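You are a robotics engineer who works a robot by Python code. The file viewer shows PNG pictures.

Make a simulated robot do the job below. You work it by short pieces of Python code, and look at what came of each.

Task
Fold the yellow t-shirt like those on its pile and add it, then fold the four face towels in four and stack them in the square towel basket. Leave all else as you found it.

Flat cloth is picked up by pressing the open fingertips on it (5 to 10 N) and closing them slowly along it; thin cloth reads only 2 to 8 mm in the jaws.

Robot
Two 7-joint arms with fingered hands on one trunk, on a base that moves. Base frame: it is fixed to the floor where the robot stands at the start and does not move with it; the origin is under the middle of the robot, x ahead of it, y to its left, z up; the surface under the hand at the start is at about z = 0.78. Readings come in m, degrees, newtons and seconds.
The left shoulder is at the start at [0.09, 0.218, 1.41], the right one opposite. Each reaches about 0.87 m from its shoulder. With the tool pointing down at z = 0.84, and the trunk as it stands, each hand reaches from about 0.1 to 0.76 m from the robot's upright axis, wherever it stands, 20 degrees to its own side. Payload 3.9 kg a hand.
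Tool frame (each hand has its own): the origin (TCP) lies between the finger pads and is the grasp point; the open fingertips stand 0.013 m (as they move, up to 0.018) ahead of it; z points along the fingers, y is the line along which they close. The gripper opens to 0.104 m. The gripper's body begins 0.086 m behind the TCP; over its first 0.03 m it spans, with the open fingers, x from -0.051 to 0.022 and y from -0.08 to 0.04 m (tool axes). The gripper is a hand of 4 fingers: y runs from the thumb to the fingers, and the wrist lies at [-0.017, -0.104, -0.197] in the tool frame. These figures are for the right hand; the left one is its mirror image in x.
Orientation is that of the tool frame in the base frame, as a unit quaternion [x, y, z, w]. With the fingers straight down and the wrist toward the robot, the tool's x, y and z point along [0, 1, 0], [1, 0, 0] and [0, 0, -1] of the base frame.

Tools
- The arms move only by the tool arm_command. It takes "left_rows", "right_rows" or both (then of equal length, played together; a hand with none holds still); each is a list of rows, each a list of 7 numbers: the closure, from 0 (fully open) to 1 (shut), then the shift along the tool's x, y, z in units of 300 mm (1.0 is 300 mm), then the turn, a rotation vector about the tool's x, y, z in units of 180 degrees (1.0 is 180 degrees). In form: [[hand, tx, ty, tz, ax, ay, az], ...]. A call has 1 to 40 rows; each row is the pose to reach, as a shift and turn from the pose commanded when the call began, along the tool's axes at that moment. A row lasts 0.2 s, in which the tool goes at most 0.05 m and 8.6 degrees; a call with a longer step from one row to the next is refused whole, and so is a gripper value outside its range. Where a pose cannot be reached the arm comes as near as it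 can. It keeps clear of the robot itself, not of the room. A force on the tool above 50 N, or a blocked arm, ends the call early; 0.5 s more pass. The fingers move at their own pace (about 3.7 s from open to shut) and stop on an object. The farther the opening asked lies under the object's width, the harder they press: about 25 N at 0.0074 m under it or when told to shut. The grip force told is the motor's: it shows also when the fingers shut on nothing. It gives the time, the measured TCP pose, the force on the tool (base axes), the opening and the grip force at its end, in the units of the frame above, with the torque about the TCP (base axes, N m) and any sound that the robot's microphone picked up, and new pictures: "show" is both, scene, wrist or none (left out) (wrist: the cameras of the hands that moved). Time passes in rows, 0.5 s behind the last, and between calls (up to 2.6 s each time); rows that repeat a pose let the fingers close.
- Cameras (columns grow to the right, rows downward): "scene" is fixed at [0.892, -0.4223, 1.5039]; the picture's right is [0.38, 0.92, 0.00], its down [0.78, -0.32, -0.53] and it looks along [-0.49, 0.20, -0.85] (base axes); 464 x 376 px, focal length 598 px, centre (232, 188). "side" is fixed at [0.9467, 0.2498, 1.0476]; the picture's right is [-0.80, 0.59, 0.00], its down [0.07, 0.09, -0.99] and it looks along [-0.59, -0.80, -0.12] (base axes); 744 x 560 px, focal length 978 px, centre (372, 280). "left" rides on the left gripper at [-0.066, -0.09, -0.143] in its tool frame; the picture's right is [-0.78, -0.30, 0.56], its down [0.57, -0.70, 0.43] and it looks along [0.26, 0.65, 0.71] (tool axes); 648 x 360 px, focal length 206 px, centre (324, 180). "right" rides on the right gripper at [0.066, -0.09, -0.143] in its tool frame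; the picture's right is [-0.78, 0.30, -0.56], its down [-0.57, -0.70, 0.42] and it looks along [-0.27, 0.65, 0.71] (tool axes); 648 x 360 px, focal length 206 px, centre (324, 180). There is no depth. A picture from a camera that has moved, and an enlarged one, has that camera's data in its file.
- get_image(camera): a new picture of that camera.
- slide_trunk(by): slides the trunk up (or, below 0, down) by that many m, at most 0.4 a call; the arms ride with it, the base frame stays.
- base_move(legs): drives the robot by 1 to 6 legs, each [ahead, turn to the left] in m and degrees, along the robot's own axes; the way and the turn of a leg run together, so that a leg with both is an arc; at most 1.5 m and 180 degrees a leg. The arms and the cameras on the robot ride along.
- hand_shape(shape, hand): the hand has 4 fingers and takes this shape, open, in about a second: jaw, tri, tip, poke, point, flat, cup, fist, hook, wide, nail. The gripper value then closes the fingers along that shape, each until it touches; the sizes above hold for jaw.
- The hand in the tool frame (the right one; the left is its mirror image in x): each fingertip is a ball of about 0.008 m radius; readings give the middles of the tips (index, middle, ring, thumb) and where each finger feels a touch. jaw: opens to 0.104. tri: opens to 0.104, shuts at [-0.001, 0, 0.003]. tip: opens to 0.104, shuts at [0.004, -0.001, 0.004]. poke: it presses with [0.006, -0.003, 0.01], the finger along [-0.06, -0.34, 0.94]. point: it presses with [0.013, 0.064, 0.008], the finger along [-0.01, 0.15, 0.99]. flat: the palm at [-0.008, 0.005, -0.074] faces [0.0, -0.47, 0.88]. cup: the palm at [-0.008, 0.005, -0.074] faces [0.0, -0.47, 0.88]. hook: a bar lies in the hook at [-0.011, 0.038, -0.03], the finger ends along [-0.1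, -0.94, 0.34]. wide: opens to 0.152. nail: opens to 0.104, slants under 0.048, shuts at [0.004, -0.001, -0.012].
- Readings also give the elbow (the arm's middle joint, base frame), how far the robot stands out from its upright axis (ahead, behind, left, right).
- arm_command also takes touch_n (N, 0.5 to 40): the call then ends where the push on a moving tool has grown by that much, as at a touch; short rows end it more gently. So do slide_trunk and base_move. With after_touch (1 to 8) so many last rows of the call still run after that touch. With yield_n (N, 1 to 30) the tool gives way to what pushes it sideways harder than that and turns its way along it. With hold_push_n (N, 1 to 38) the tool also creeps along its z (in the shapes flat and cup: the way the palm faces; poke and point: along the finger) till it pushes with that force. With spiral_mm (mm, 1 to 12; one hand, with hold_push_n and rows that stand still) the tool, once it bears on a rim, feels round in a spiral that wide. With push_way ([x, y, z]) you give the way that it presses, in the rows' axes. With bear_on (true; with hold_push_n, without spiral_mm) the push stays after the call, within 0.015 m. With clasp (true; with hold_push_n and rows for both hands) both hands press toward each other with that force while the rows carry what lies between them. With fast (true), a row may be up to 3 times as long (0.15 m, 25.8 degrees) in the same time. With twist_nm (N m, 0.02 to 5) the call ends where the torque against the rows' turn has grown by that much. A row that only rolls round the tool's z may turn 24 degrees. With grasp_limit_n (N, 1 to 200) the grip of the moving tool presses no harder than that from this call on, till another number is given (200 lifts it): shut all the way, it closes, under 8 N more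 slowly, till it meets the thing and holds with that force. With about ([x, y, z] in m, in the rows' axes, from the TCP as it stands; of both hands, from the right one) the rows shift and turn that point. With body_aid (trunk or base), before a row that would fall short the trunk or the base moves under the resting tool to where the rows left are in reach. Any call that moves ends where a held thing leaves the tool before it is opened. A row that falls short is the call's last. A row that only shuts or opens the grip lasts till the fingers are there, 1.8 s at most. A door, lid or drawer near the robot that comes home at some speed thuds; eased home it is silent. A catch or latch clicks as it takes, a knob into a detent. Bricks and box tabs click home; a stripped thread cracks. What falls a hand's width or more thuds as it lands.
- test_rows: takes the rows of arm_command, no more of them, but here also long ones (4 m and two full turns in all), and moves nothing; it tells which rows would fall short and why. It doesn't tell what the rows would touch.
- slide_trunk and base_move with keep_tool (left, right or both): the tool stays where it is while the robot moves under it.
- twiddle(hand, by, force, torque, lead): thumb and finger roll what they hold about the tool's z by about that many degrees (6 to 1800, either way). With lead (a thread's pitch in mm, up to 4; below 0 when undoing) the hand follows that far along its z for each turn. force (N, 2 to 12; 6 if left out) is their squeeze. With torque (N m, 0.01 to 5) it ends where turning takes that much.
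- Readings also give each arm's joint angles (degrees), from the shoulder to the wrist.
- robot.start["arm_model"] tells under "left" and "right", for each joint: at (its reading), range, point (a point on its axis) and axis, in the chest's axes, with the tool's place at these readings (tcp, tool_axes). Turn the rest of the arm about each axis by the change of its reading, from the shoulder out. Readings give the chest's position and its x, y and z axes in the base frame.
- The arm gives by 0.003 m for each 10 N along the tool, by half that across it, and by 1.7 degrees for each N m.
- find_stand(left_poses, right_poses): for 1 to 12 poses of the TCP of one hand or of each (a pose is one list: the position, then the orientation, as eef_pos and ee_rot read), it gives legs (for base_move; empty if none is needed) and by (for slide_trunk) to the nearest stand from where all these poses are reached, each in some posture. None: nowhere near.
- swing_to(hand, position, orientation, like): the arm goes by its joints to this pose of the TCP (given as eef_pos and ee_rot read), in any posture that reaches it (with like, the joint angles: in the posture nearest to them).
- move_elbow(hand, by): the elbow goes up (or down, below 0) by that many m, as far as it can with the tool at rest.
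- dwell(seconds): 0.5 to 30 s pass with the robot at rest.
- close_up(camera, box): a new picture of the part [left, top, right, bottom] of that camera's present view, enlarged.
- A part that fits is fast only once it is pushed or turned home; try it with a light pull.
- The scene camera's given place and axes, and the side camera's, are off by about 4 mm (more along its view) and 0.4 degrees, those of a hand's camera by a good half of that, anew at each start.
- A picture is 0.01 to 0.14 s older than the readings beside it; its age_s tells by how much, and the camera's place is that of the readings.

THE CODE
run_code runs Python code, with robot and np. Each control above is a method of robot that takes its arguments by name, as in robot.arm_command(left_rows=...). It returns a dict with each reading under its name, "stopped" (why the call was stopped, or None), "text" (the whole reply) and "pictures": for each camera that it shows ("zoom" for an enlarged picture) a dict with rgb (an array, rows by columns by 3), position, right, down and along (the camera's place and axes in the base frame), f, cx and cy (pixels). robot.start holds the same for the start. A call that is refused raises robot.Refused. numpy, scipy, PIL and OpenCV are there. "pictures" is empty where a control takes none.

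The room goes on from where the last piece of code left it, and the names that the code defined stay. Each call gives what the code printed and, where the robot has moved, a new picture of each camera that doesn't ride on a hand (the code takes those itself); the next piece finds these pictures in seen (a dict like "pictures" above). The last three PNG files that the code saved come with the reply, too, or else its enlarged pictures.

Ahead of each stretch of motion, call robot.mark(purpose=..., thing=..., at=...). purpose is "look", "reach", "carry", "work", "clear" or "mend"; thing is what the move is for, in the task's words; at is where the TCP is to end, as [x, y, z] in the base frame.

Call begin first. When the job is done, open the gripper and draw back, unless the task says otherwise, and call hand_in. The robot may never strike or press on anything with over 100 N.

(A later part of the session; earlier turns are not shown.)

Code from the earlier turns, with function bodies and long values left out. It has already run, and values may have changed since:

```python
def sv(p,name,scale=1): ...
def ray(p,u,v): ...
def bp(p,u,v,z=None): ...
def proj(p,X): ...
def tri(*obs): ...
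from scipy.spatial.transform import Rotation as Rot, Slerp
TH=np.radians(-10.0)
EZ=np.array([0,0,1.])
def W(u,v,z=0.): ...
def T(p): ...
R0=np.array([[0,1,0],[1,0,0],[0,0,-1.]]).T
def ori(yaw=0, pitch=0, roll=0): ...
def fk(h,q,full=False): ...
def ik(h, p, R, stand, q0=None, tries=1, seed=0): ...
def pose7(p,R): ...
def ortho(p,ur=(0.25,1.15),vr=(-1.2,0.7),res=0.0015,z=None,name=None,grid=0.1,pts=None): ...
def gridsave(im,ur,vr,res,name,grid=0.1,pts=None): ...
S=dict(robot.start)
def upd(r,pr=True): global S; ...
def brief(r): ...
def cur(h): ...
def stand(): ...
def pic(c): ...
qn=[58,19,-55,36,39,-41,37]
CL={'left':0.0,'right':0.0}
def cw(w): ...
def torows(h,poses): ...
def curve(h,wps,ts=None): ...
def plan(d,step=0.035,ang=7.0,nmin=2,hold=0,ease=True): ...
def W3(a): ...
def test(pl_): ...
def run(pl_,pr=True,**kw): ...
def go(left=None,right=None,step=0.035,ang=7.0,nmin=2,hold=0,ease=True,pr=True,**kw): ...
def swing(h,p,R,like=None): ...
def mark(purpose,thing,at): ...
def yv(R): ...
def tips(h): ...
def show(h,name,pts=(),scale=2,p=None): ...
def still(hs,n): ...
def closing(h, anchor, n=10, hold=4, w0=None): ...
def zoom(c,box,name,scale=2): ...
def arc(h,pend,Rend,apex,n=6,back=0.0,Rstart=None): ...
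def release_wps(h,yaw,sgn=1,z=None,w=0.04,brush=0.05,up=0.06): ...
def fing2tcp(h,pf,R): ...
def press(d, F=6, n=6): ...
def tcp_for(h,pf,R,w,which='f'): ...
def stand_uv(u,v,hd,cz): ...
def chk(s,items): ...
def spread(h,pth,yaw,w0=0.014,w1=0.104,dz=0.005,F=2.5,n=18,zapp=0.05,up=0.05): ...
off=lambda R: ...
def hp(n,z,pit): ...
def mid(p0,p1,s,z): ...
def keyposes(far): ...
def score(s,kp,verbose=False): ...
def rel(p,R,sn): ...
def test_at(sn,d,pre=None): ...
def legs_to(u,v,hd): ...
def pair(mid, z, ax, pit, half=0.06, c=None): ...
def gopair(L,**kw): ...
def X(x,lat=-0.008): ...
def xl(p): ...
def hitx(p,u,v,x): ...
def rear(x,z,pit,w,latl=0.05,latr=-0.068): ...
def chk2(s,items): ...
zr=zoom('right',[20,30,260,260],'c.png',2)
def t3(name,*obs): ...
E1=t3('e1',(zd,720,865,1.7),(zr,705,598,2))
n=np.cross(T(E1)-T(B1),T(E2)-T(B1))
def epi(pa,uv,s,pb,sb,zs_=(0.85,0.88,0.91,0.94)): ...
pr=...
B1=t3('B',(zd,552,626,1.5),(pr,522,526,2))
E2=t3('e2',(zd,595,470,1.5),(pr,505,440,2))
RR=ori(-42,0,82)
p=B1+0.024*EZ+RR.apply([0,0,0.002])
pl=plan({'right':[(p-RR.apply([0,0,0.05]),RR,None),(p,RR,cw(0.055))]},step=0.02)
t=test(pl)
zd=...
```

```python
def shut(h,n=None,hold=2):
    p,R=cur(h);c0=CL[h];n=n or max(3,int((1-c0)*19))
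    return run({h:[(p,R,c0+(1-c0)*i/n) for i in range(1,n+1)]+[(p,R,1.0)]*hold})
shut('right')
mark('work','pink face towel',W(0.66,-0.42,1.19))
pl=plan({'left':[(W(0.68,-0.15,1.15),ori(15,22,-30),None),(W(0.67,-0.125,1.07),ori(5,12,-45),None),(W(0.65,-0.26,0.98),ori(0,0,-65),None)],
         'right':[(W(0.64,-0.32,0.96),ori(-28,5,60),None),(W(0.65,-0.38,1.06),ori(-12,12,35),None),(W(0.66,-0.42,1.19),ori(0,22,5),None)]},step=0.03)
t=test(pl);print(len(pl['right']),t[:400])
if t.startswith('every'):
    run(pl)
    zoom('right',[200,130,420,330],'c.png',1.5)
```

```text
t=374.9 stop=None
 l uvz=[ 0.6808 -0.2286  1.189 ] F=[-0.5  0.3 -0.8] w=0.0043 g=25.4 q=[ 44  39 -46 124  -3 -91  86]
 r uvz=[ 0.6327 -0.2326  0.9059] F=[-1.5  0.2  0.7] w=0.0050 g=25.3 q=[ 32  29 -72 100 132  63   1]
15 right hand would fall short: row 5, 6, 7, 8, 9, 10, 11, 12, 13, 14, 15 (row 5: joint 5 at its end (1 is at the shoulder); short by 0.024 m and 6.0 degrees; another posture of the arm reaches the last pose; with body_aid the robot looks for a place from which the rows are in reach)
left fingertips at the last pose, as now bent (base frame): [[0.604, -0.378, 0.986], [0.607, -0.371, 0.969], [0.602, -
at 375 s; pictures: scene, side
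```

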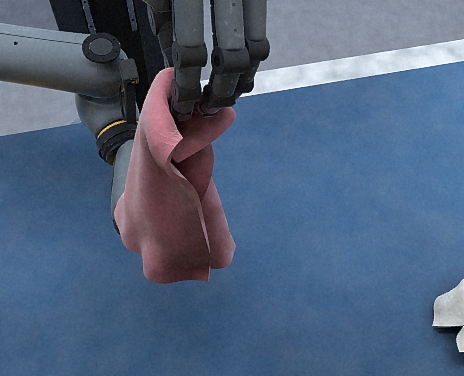

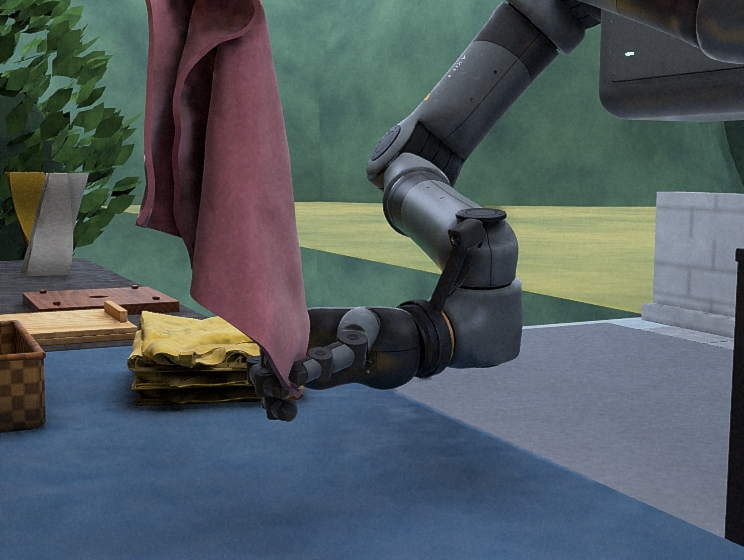

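```python
def fkw(h,q,s=None):
    s=s or stand();P_,Rt=fk(h,np.array(q,float));Rb=Rot.from_euler('z',s[2],degrees=True)
    return Rb.apply(P_)+np.array([s[0],s[1],s[3]]),Rb*Rot.from_matrix(Rt)
def ypr(R):
    M=(Rot.from_matrix(R0).inv()*Rot.from_euler('z',-np.degrees(TH),degrees=True)*R)
    a=M.as_euler('ZXY',degrees=True);return np.round([-a[0],-a[1],a[2]])
print(ypr(ori(20,10,30)))
def jpath(h,p,R,n=4,q0=None):
    qa=np.array(S[h+'_joint angles']);e,qb=ik(h,p,R,stand(),q0=qn if q0 is None else q0)
    print(h,round(e,2),np.round(qa),np.round(qb))
    out=[fkw(h,qa+(qb-qa)*i/n) for i in range(1,n+1)]
    for a in out: print('  ',np.round(T(a[0]),3),ypr(a[1]))
    return out
jr=jpath('right',W(0.66,-0.42,1.19),ori(0,22,5),4,q0=[45,50,-45,120,40,-60,60])
for ya in (10,25):
    pl=plan({'left':[(W(0.68,-0.16,1.17),ori(15,22,-30),None),(W(0.67,-0.125,1.10),ori(5,12,-45),None),(W(0.66,-0.17,1.03),ori(2,5,-55),None),(W(0.65,-0.26,0.98),ori(0,0,-65),None)],
         'right':[(W(0.64,-0.29,0.935),ori(-5,0,75),None),(W(0.645,-0.35,1.0),ori(ya+5,5,55),None),(W(0.65,-0.40,1.09),ori(ya,12,30),None),(W(0.66,-0.42,1.19),ori(5,22,5),None)]},step=0.03)
    t=test(pl);print(len(pl['right']),t.split('\n')[0][:400])
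```

```text
[20. 10. 30.]
right 0.0 [ 32.  29. -72. 100. 132.  63.   1.] [ 47.  66. -42. 134.  29. -78.  74.]
   [ 0.621 -0.177  1.05 ] [-8. 15. 93.]
   [ 0.578 -0.181  1.087] [24. 21. 67.]
   [ 0.608 -0.27   1.091] [27. 12. 31.]
   [ 0.66 -0.42  1.19] [ 0. 22.  5.]
19 every row is in reach
22 every row is in reach
at 375 s; pictures: scene, side
```

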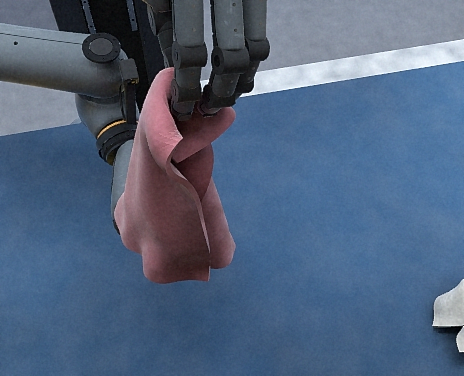

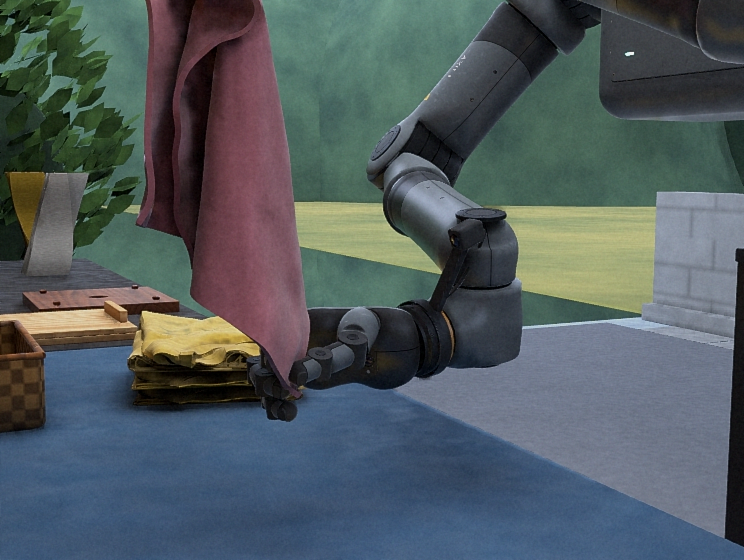

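```python
ya=10
pl=plan({'left':[(W(0.68,-0.16,1.17),ori(15,22,-30),None),(W(0.67,-0.125,1.10),ori(5,12,-45),None),(W(0.66,-0.17,1.03),ori(2,5,-52),None),(W(0.655,-0.27,0.985),ori(5,0,-60),None)],
         'right':[(W(0.64,-0.29,0.935),ori(-5,0,75),None),(W(0.645,-0.35,1.0),ori(ya+5,5,55),None),(W(0.65,-0.39,1.09),ori(ya,12,30),None),(W(0.66,-0.39,1.19),ori(5,22,5),None)]},step=0.03)
t=test(pl);print(t[:30])
if t.startswith('every'):
    run(pl)
    mark('clear','pink face towel',W(0.62,-0.17,0.95))
    go(left=[(W(0.655,-0.265,0.985),ori(5,0,-60),cw(0.04)),(W(0.61,-0.17,0.96),ori(0,0,-62),cw(0.065))],step=0.015,nmin=12)
    pl_=pic('left');sv(pl_,'a.png',2);sv(pic('right'),'b.png',2)
```

```text
every row is in reach
left fin
t=379.8 stop=None
 l uvz=[ 0.6548 -0.2708  0.9856] F=[-0.4  0.3 -0.1] w=0.0047 g=25.6 q=[ 11  32 -32 112  37 -36  68]
 r uvz=[ 0.6592 -0.3902  1.1897] F=[-0.4  0.  -0.3] w=0.0022 g=24.7 q=[ 63  73 -59 134  33 -68  82]
t=382.6 stop=None
 l uvz=[ 0.6108 -0.1692  0.9603] F=[-0.5  0.3 -0.1] w=0.0630 g=0.1 q=[  5  57 -29 117  77 -21  43]
 r uvz=[ 0.6594 -0.3899  1.1893] F=[-0.3  0.2 -0.2] w=0.0022 g=25.3 q=[ 63  73 -59 134  33 -68  82]
at 383 s; pictures: scene, side, a.png, b.png
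```

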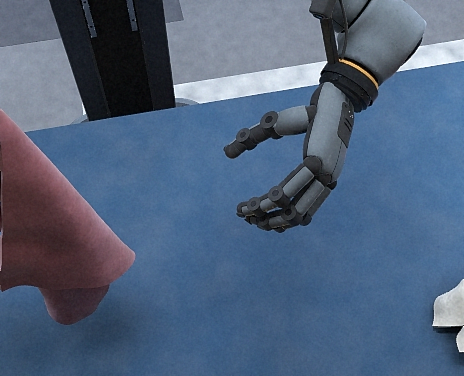

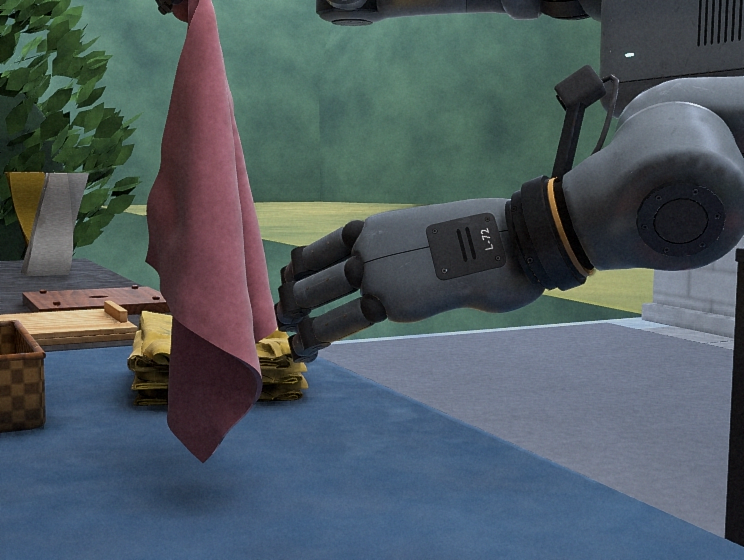

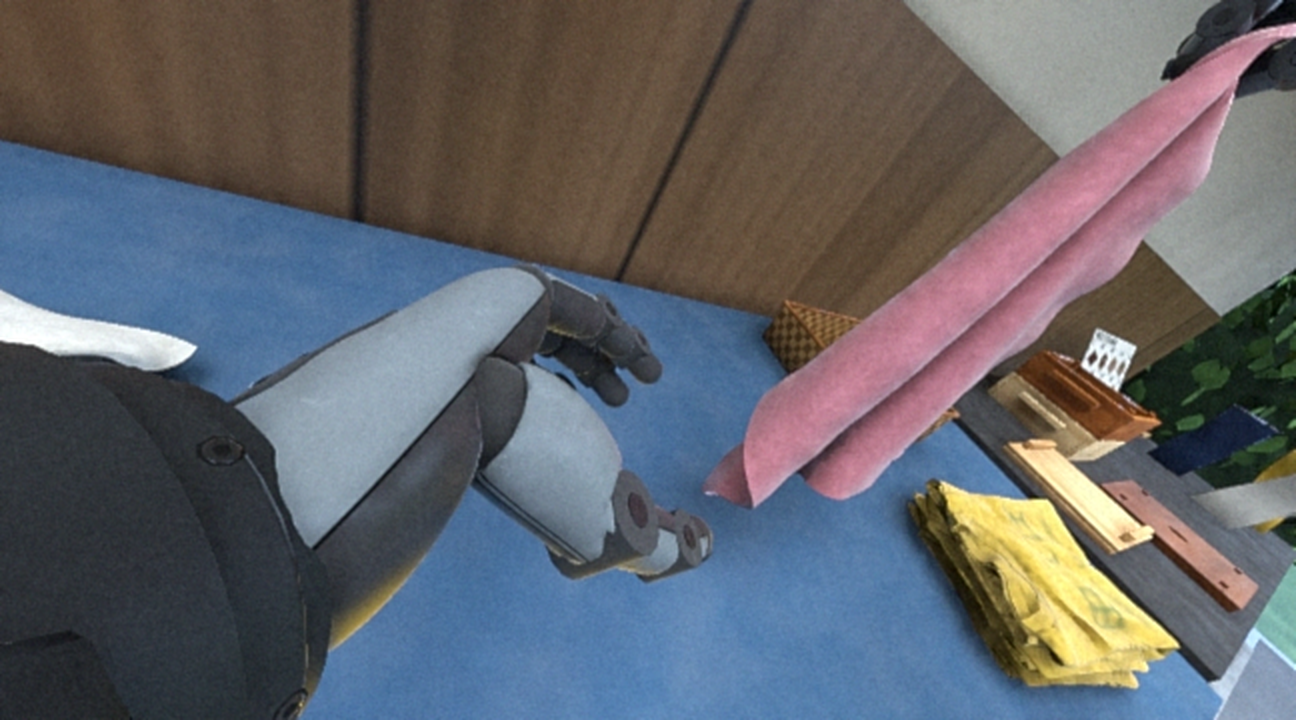

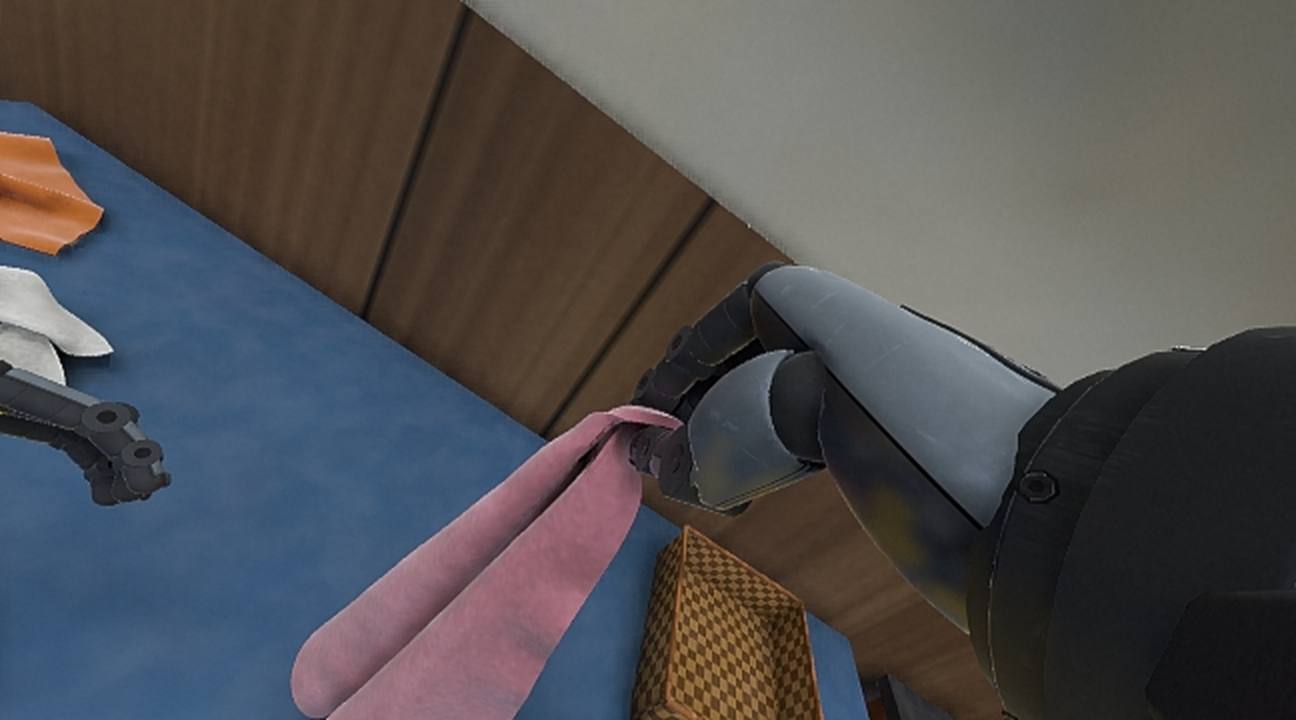

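```python
zd=zoom('side',[80,0,330,480],'a.png',1.7)
zl=zoom('left',[340,0,648,270],'b.png',2)
zs=zoom('scene',[0,100,200,340],'c.png',1.7)
```

```text
at 388 s; pictures: a.png, b.png, c.png
```

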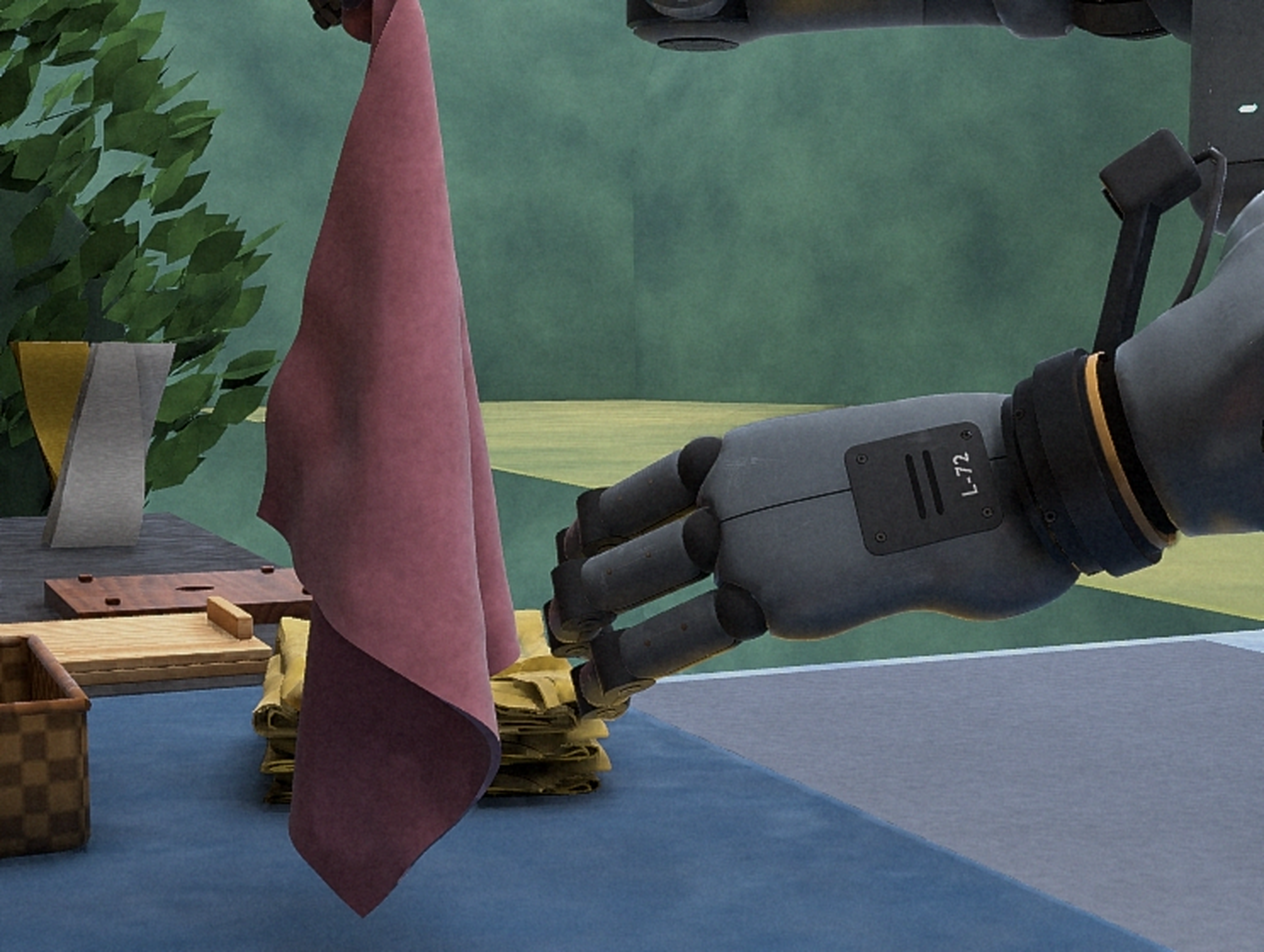

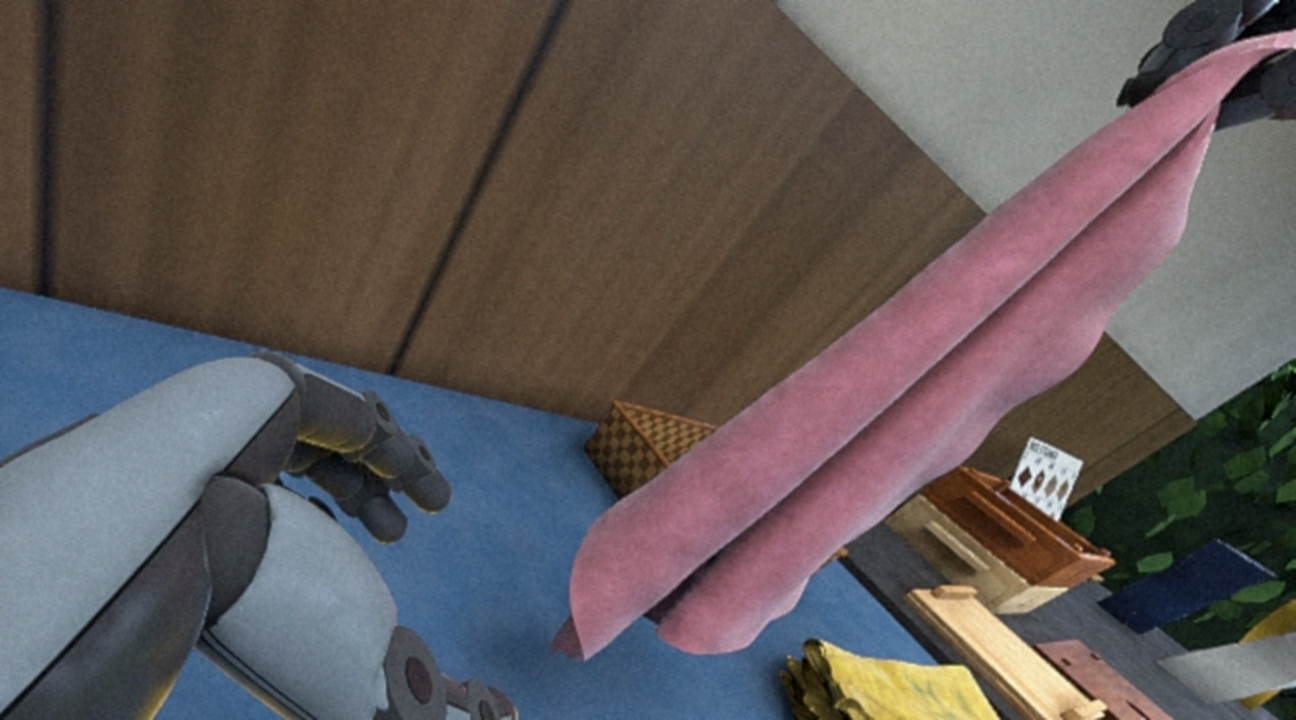

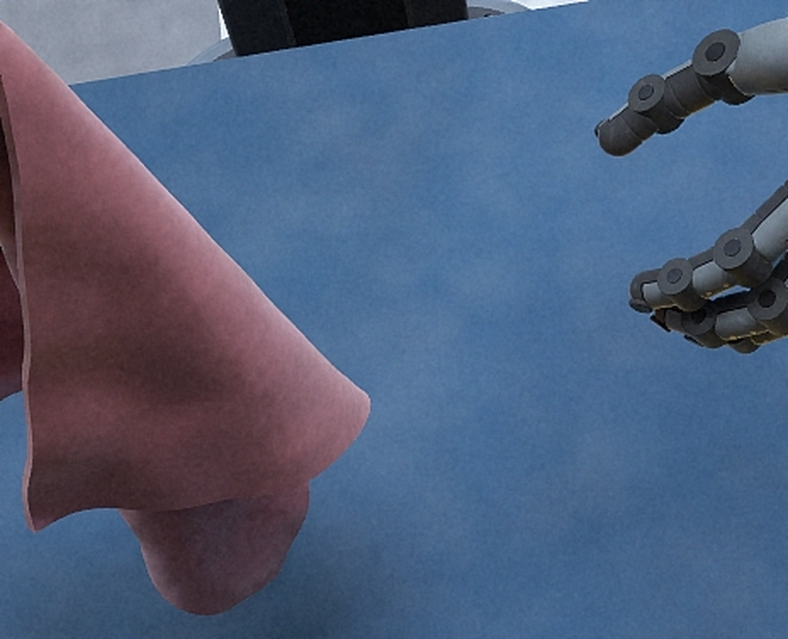

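```python
A1=t3('A',(zd,260,515,1.7),(zs,32,528,1.7))
Ae=t3('A up',(zd,266,400,1.7),(zs,27,360,1.7))
Ab=t3('A low edge',(zd,300,585,1.7),(zs,150,510,1.7))
pR,RR=cur('right');print(np.round(T(pR),3),np.round(T(A1-pR),3))
for yw,u in [(165,0.57),(150,0.57),(180,0.55)]:
    pl=plan({'right':[(W(0.62,-0.37,1.19),ori(yw/2,22,5),None),(W(u,-0.33,1.19),ori(yw,22,5),None)]},step=0.03,ang=7.5)
    print(yw,len(pl['right']),test(pl).split('\n')[0][:300])
chk2(stand(),[('right',0.64,-0.38,1.19,45,22,5),('right',0.62,-0.37,1.19,85,22,5),('right',0.6,-0.35,1.19,125,22,5),('right',0.57,-0.33,1.19,165,22,5)])
```

```text
A [ 0.701 -0.418  0.969] 6.1
A up [ 0.686 -0.402  1.026] 36.0
A low edge [ 0.692 -0.383  0.943] 7.6
[ 0.659 -0.39   1.189] [ 0.042 -0.029 -0.221]
165 23 right hand would fall short: row 22, 23 (row 22: joint 5, 6 at its end (1 is at the shoulder); short by 0.002 m and 4.0 degrees; the last pose is in reach with the trunk moved by 0.05 m; with body_aid the robot looks for a place from which the rows are in reach)
150 21 every row is in reach
180 25 right hand would fall short: row 22, 23, 24, 25 (row 22: joint 5, 6 at its end (1 is at the shoulder); short by 0.003 m and 4.0 degrees; the last pose is in reach with the trunk moved by 0.1 m; with body_aid the robot looks for a place from which the rows are in reach)
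r 0.64 -0.38 1.19 45 22 5 err 0.0 [ 54  81 -44 129  80 -37  23] elb [ 0.3  -0.77  1.29] wr [ 0.54 -0.52  1.33] z [ 0.2   0.33 -0.92]
r 0.62 -0.37 1.19 85 22 5 err 0.0 [ 66  70 -46 103 135 -61 -44] elb [ 0.35 -0.74  1.29] wr [ 0.64 -0.54  1.33] z [-0.05  0.38 -0.92]
r 0.6 -0.35 1.19 125 22 5 err 0.0 [ 87  52 -67  74 155 -94 -77] elb [ 0.42 -0.65  1.33] wr [ 0.73 -0.47  1.33] z [-0.29  0.26 -0.92]
r 0.57 -0.33 1.19 165 22 5 err 3.01 [ 102   38  -85   67  161 -112 -103] elb [ 0.44 -0.56  1.37] wr [ 0.72 -0.35  1.33] z [-0.38  0.01 -0.92]
at 390 s; pictures: scene, side
```

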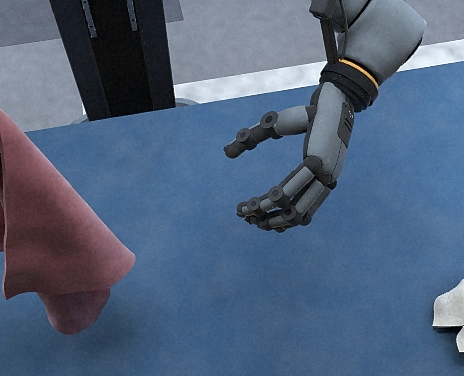

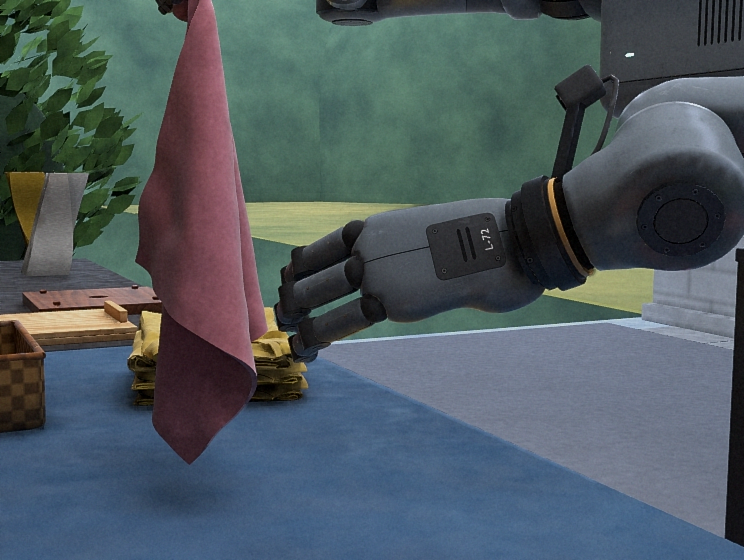

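```python
mark('work','pink face towel',W(0.58,-0.34,1.175))
pl=plan({'right':[(W(0.625,-0.375,1.185),ori(80,18,5),None),(W(0.585,-0.34,1.175),ori(155,15,5),None)],'left':[(W(0.605,-0.17,0.96),ori(-10,0,-66),None),(W(0.60,-0.19,0.965),ori(-20,0,-70),None)]},step=0.03,ang=7)
t=test(pl);print(t[:200])
if t.startswith('every'):
    run(pl)
    zd=zoom('side',[150,0,450,480],'a.png',1.5)
    pl_=pic('left');sv(pl_,'b.png',2)
    zs=zoom('scene',[0,0,260,300],'c.png',1.7)
```

```text
every row is in reach
left fingertips at the last pose, as now bent (base frame): [[0.588, -0.318, 0.973], [0.592, -0.312, 0.953], [0.597, -0.303, 0.934], [0.52, -0.274, 0.964]]
right fingertips at th
t=395.3 stop=None
 l uvz=[ 0.5995 -0.1904  0.9652] F=[-0.5  0.2  0.2] w=0.0630 g=0.1 q=[ 13  47 -21 100 115 -49   5]
 r uvz=[ 0.585  -0.3403  1.1757] F=[ 0.1 -0.1 -0.2] w=0.0011 g=24.9 q=[  89   37  -63   65  143 -115  -89]
at 397 s; pictures: scene, side, a.png, b.png, c.png
```

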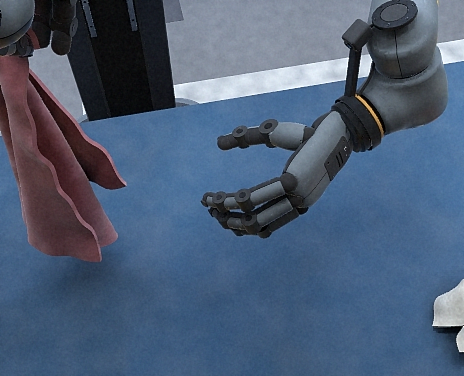

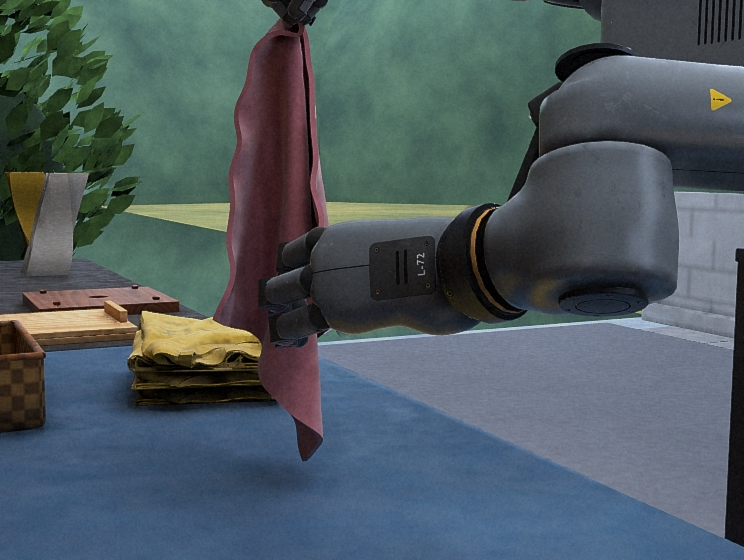

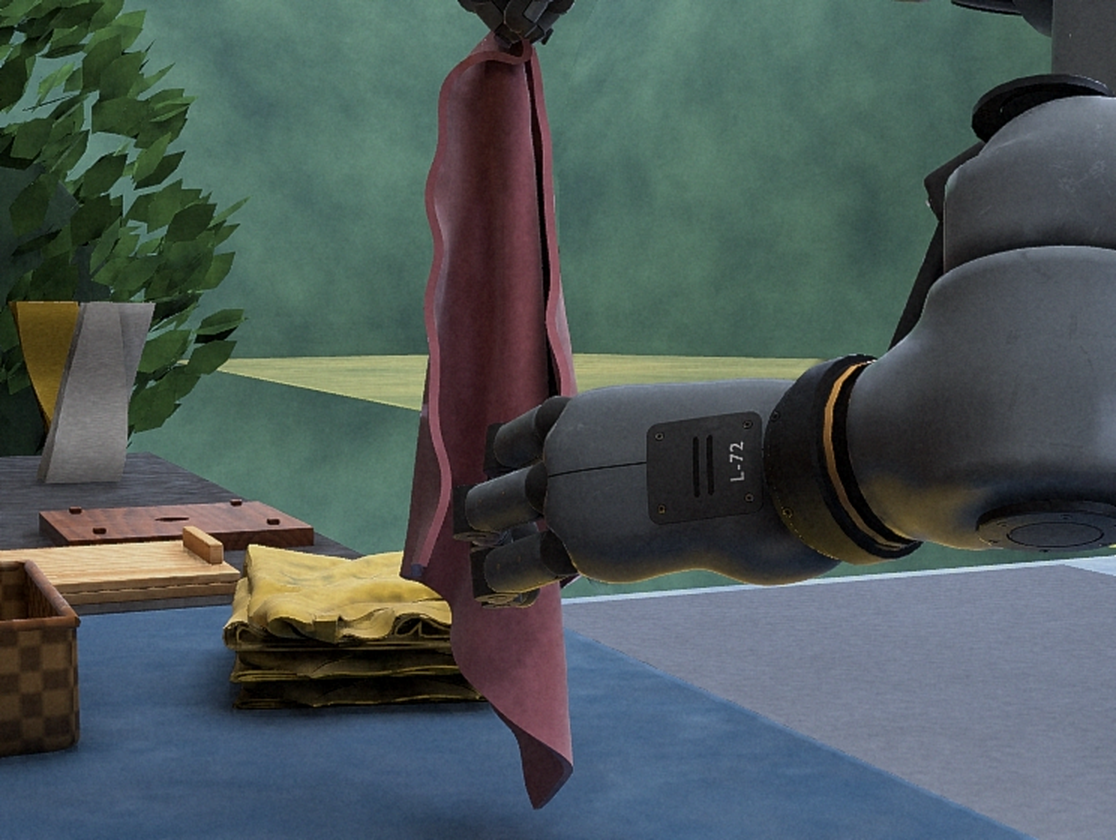

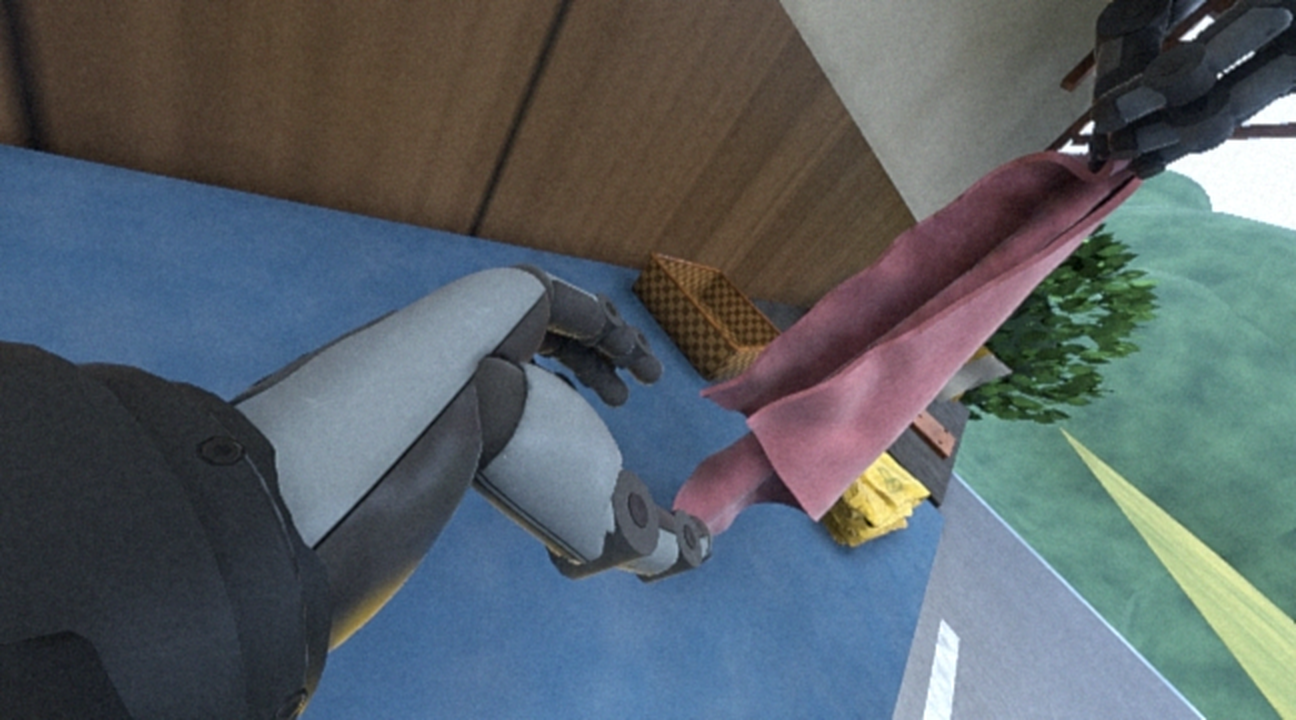

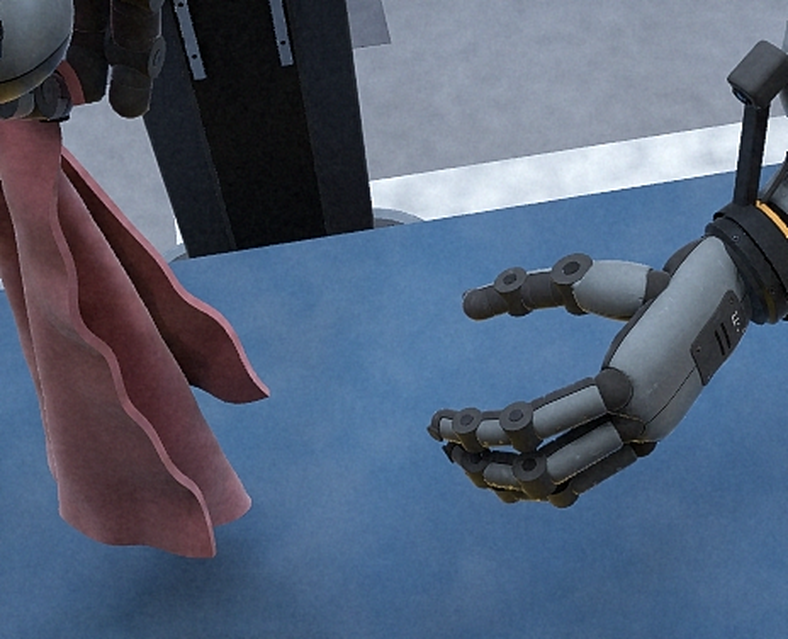

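```python
A1=t3('A',(pl_,748,421,2),(zs,268,397,1.7))
A2=t3('A2',(pl_,700,392,2),(zs,212,555,1.7),(zd,415,572,1.5))
Au=t3('A up',(pl_,868,350,2),(zs,205,305,1.7))
Al=t3('A low',(pl_,775,465,2),(zs,222,401,1.7))
n=np.cross(T(Au)-T(A1),T(Al)-T(A1));print(n/np.linalg.norm(n))
pl2=pic('left');zs2=zoom('scene',[0,0,260,300],'c.png',1.7);sv(pl2,'b.png',2)
```

```text
A [ 0.594 -0.296  0.958] 5.2
A2 [ 0.646 -0.337  0.917] 9.5
A up [ 0.584 -0.315  1.033] 1.9
A low [ 0.57  -0.324  0.935] 0.0
[ 0.77617684 -0.62816106 -0.05443532]
at 399 s; pictures: c.png, b.png
```

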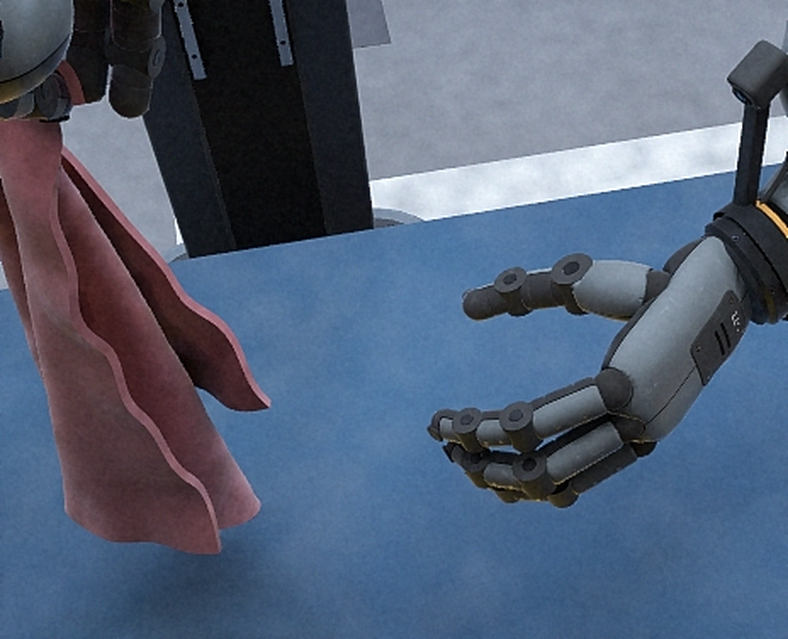

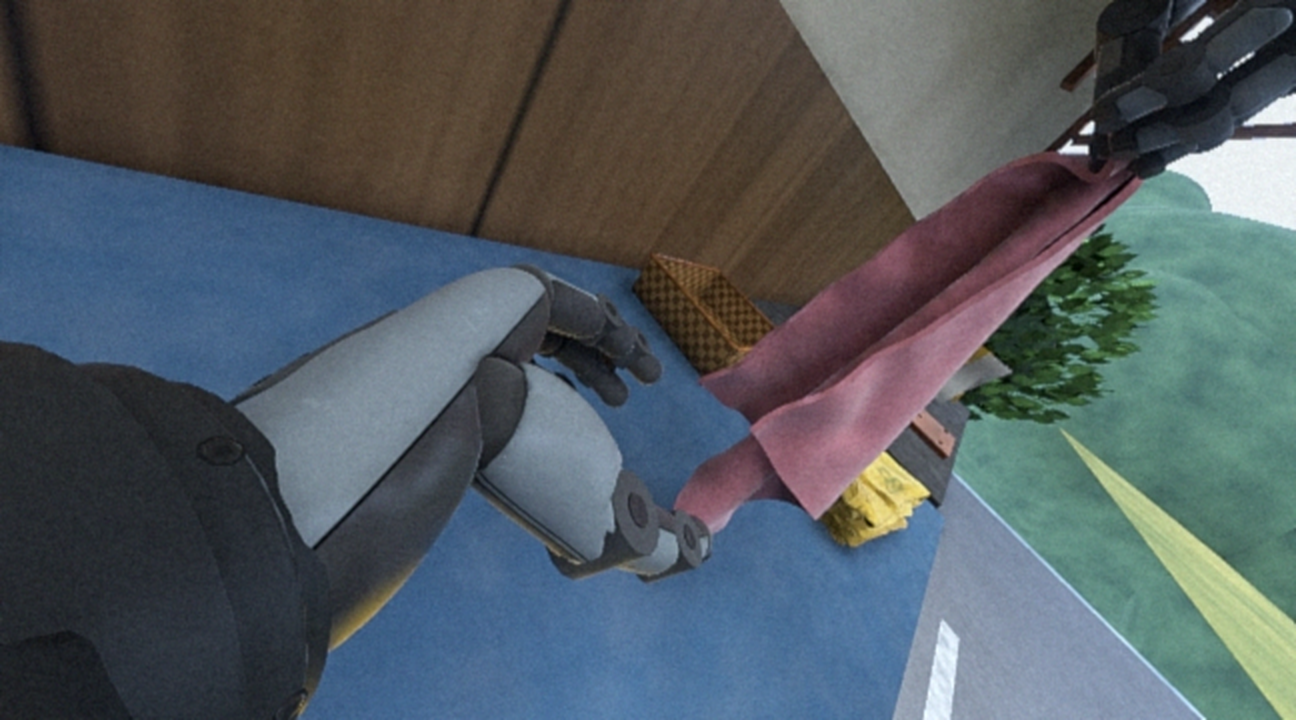

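```python
RL=ori(-30,0,-72)
p=W(0.582,-0.311,0.963)
mark('reach','pink face towel',p)
pl=plan({'left':[(p-RL.apply([0,0,0.05]),RL,cw(0.048)),(p,RL,cw(0.04))]},step=0.018)
t=test(pl);print(len(pl['left']),t[:200])
if t.startswith('every'):
    run(pl)
    zoom('left',[230,110,470,310],'b.png',1.5);zoom('scene',[30,100,200,280],'c.png',1.7)
```

```text
9 every row is in reach
left fingertips at the last pose, as now bent (base frame): [[0.545, -0.439, 0.971], [0.549, -0.434, 0.951], [0.555, -0.426, 0.931], [0.485, -0.383, 0.962]]
t=401.1 stop=None
 l uvz=[ 0.5813 -0.3109  0.9626] F=[-0.6  0.2  0.2] w=0.0403 g=0.0 q=[ 22  37 -33  97 109 -48   9]
 r uvz=[ 0.585  -0.3404  1.1755] F=[ 0.3 -0.2 -0.3] w=0.0011 g=24.6 q=[  88   37  -63   65  143 -115  -89]
at 402 s; pictures: scene, side, b.png, c.png
```

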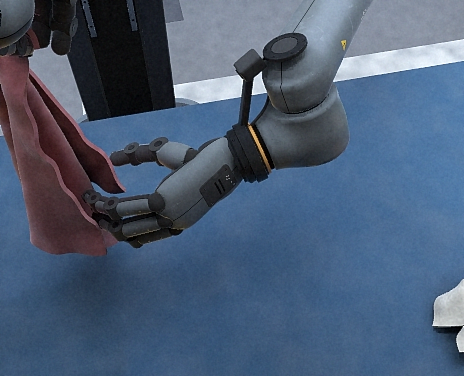

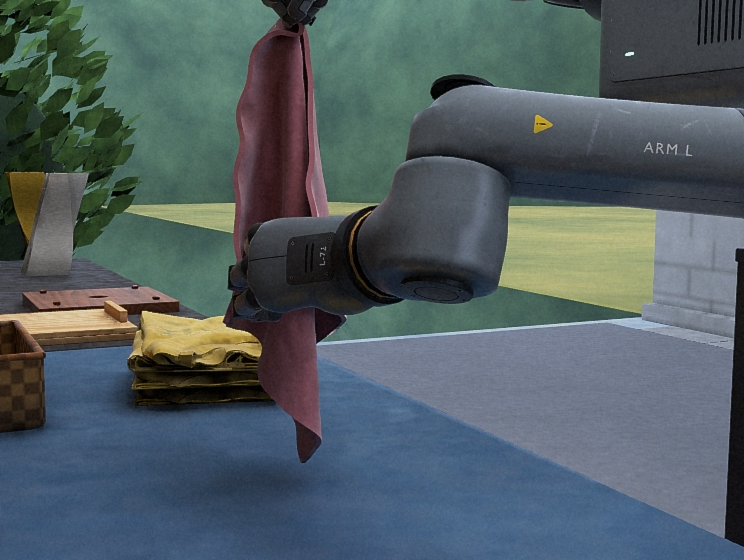

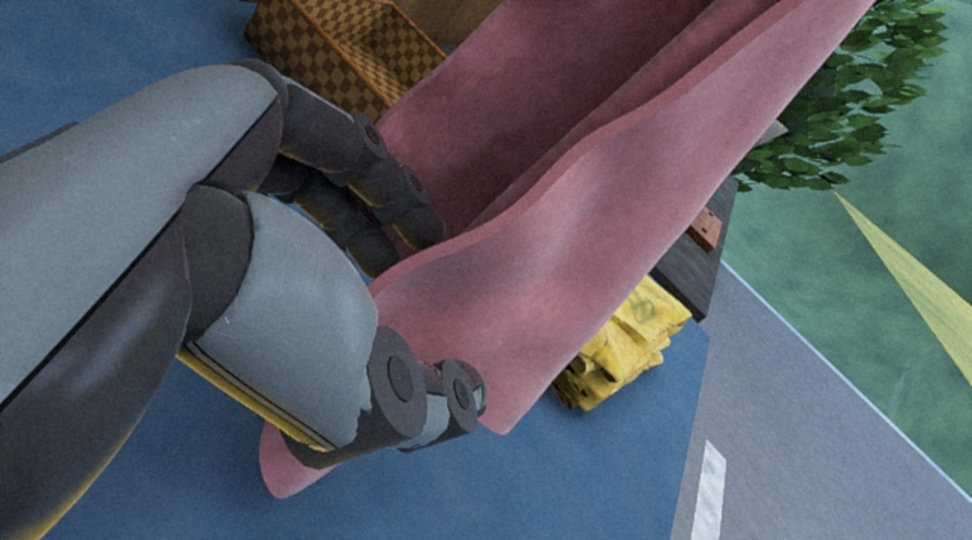

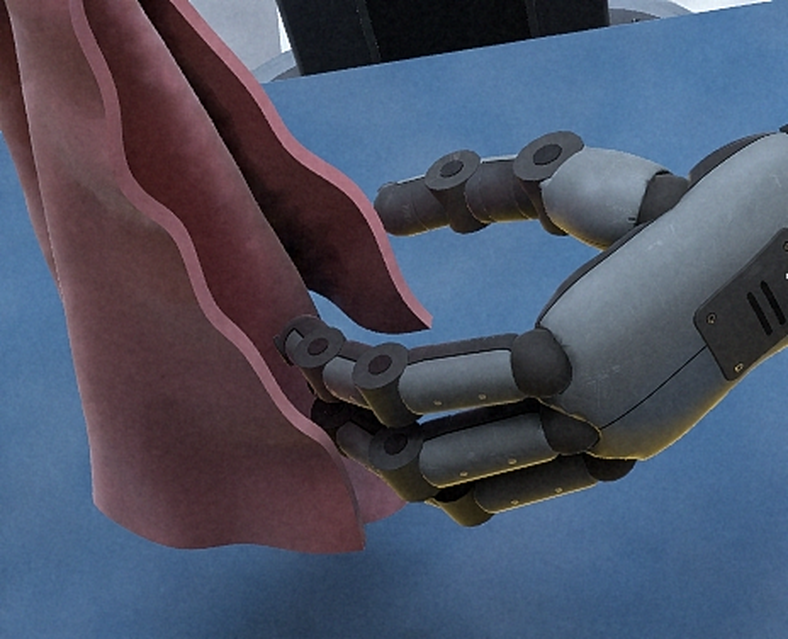

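```python
shut('left')
mark('work','pink face towel',W(0.72,-0.12,1.09))
pl=plan({'left':[(W(0.60,-0.24,1.0),ori(-22,3,-50),None),(W(0.655,-0.165,1.06),ori(-14,8,-25),None),(W(0.71,-0.125,1.09),ori(-8,12,-5),None)],
         'right':[(W(0.62,-0.36,1.16),ori(105,15,5),None),(W(0.67,-0.375,1.125),ori(55,15,0),None),(W(0.715,-0.365,1.093),ori(8,12,-8),None)]},step=0.03,ang=7)
t=test(pl);print(len(pl['left']),t[:300])
print([round(np.linalg.norm(a[0]-b[0]),3) for a,b in zip(pl['left'],pl['right'])])
if t.startswith('every'):
    run(pl)
    sv(pic('left'),'b.png',2);sv(pic('right'),'c.png',2)
```

```text
t=406.1 stop=None
 l uvz=[ 0.5816 -0.3107  0.9624] F=[-0.5  0.2  0.1] w=0.0058 g=25.1 q=[ 22  37 -33  97 109 -48   9]
 r uvz=[ 0.5851 -0.3404  1.1755] F=[ 0.2 -0.1 -0.1] w=0.0011 g=25.1 q=[  88   37  -63   65  143 -115  -89]
23 every row is in reach
left fingertips at the last pose, as now bent (base frame): [[0.685, -0.258, 1.09], [0.691, -0.24, 1.088], [0.693, -0.221, 1.087], [0.675, -0.246, 1.089]]
right fingertips at the last pose, as now bent (base frame): [[0.652, -0.476, 1.09], [0.648, -0.495, 1.093], [0.643, -0.513
[np.float64(0.214), np.float64(0.211), np.float64(0.208), np.float64(0.206), np.float64(0.204), np.float64(0.202), np.float64(0.201), np.float64(0.201), np.float64(0.201), np.float64(0.202), np.float64(0.204), np.float64(0.207), np.float64(0.21), np.float64(0.215), np.float64(0.219), np.float64(0.223), np.float64(0.227), np.float64(0.231), np.float64(0.234), np.float64(0.237), np.float64(0.239), np.float64(0.24), np.float64(0.24)]
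t=411.3 stop=None
 l uvz=[ 0.7106 -0.1254  1.09  ] F=[-0.5  0.2 -0.4] w=0.0054 g=24.9 q=[ 40  62 -40 118  39 -62  54]
 r uvz=[ 0.7145 -0.3645  1.0935] F=[-0.1 -0.1  0.3] w=0.0014 g=24.6 q=[ 90  59 -95 115  38 -64  85]
at 412 s; pictures: scene, side, b.png, c.png
```

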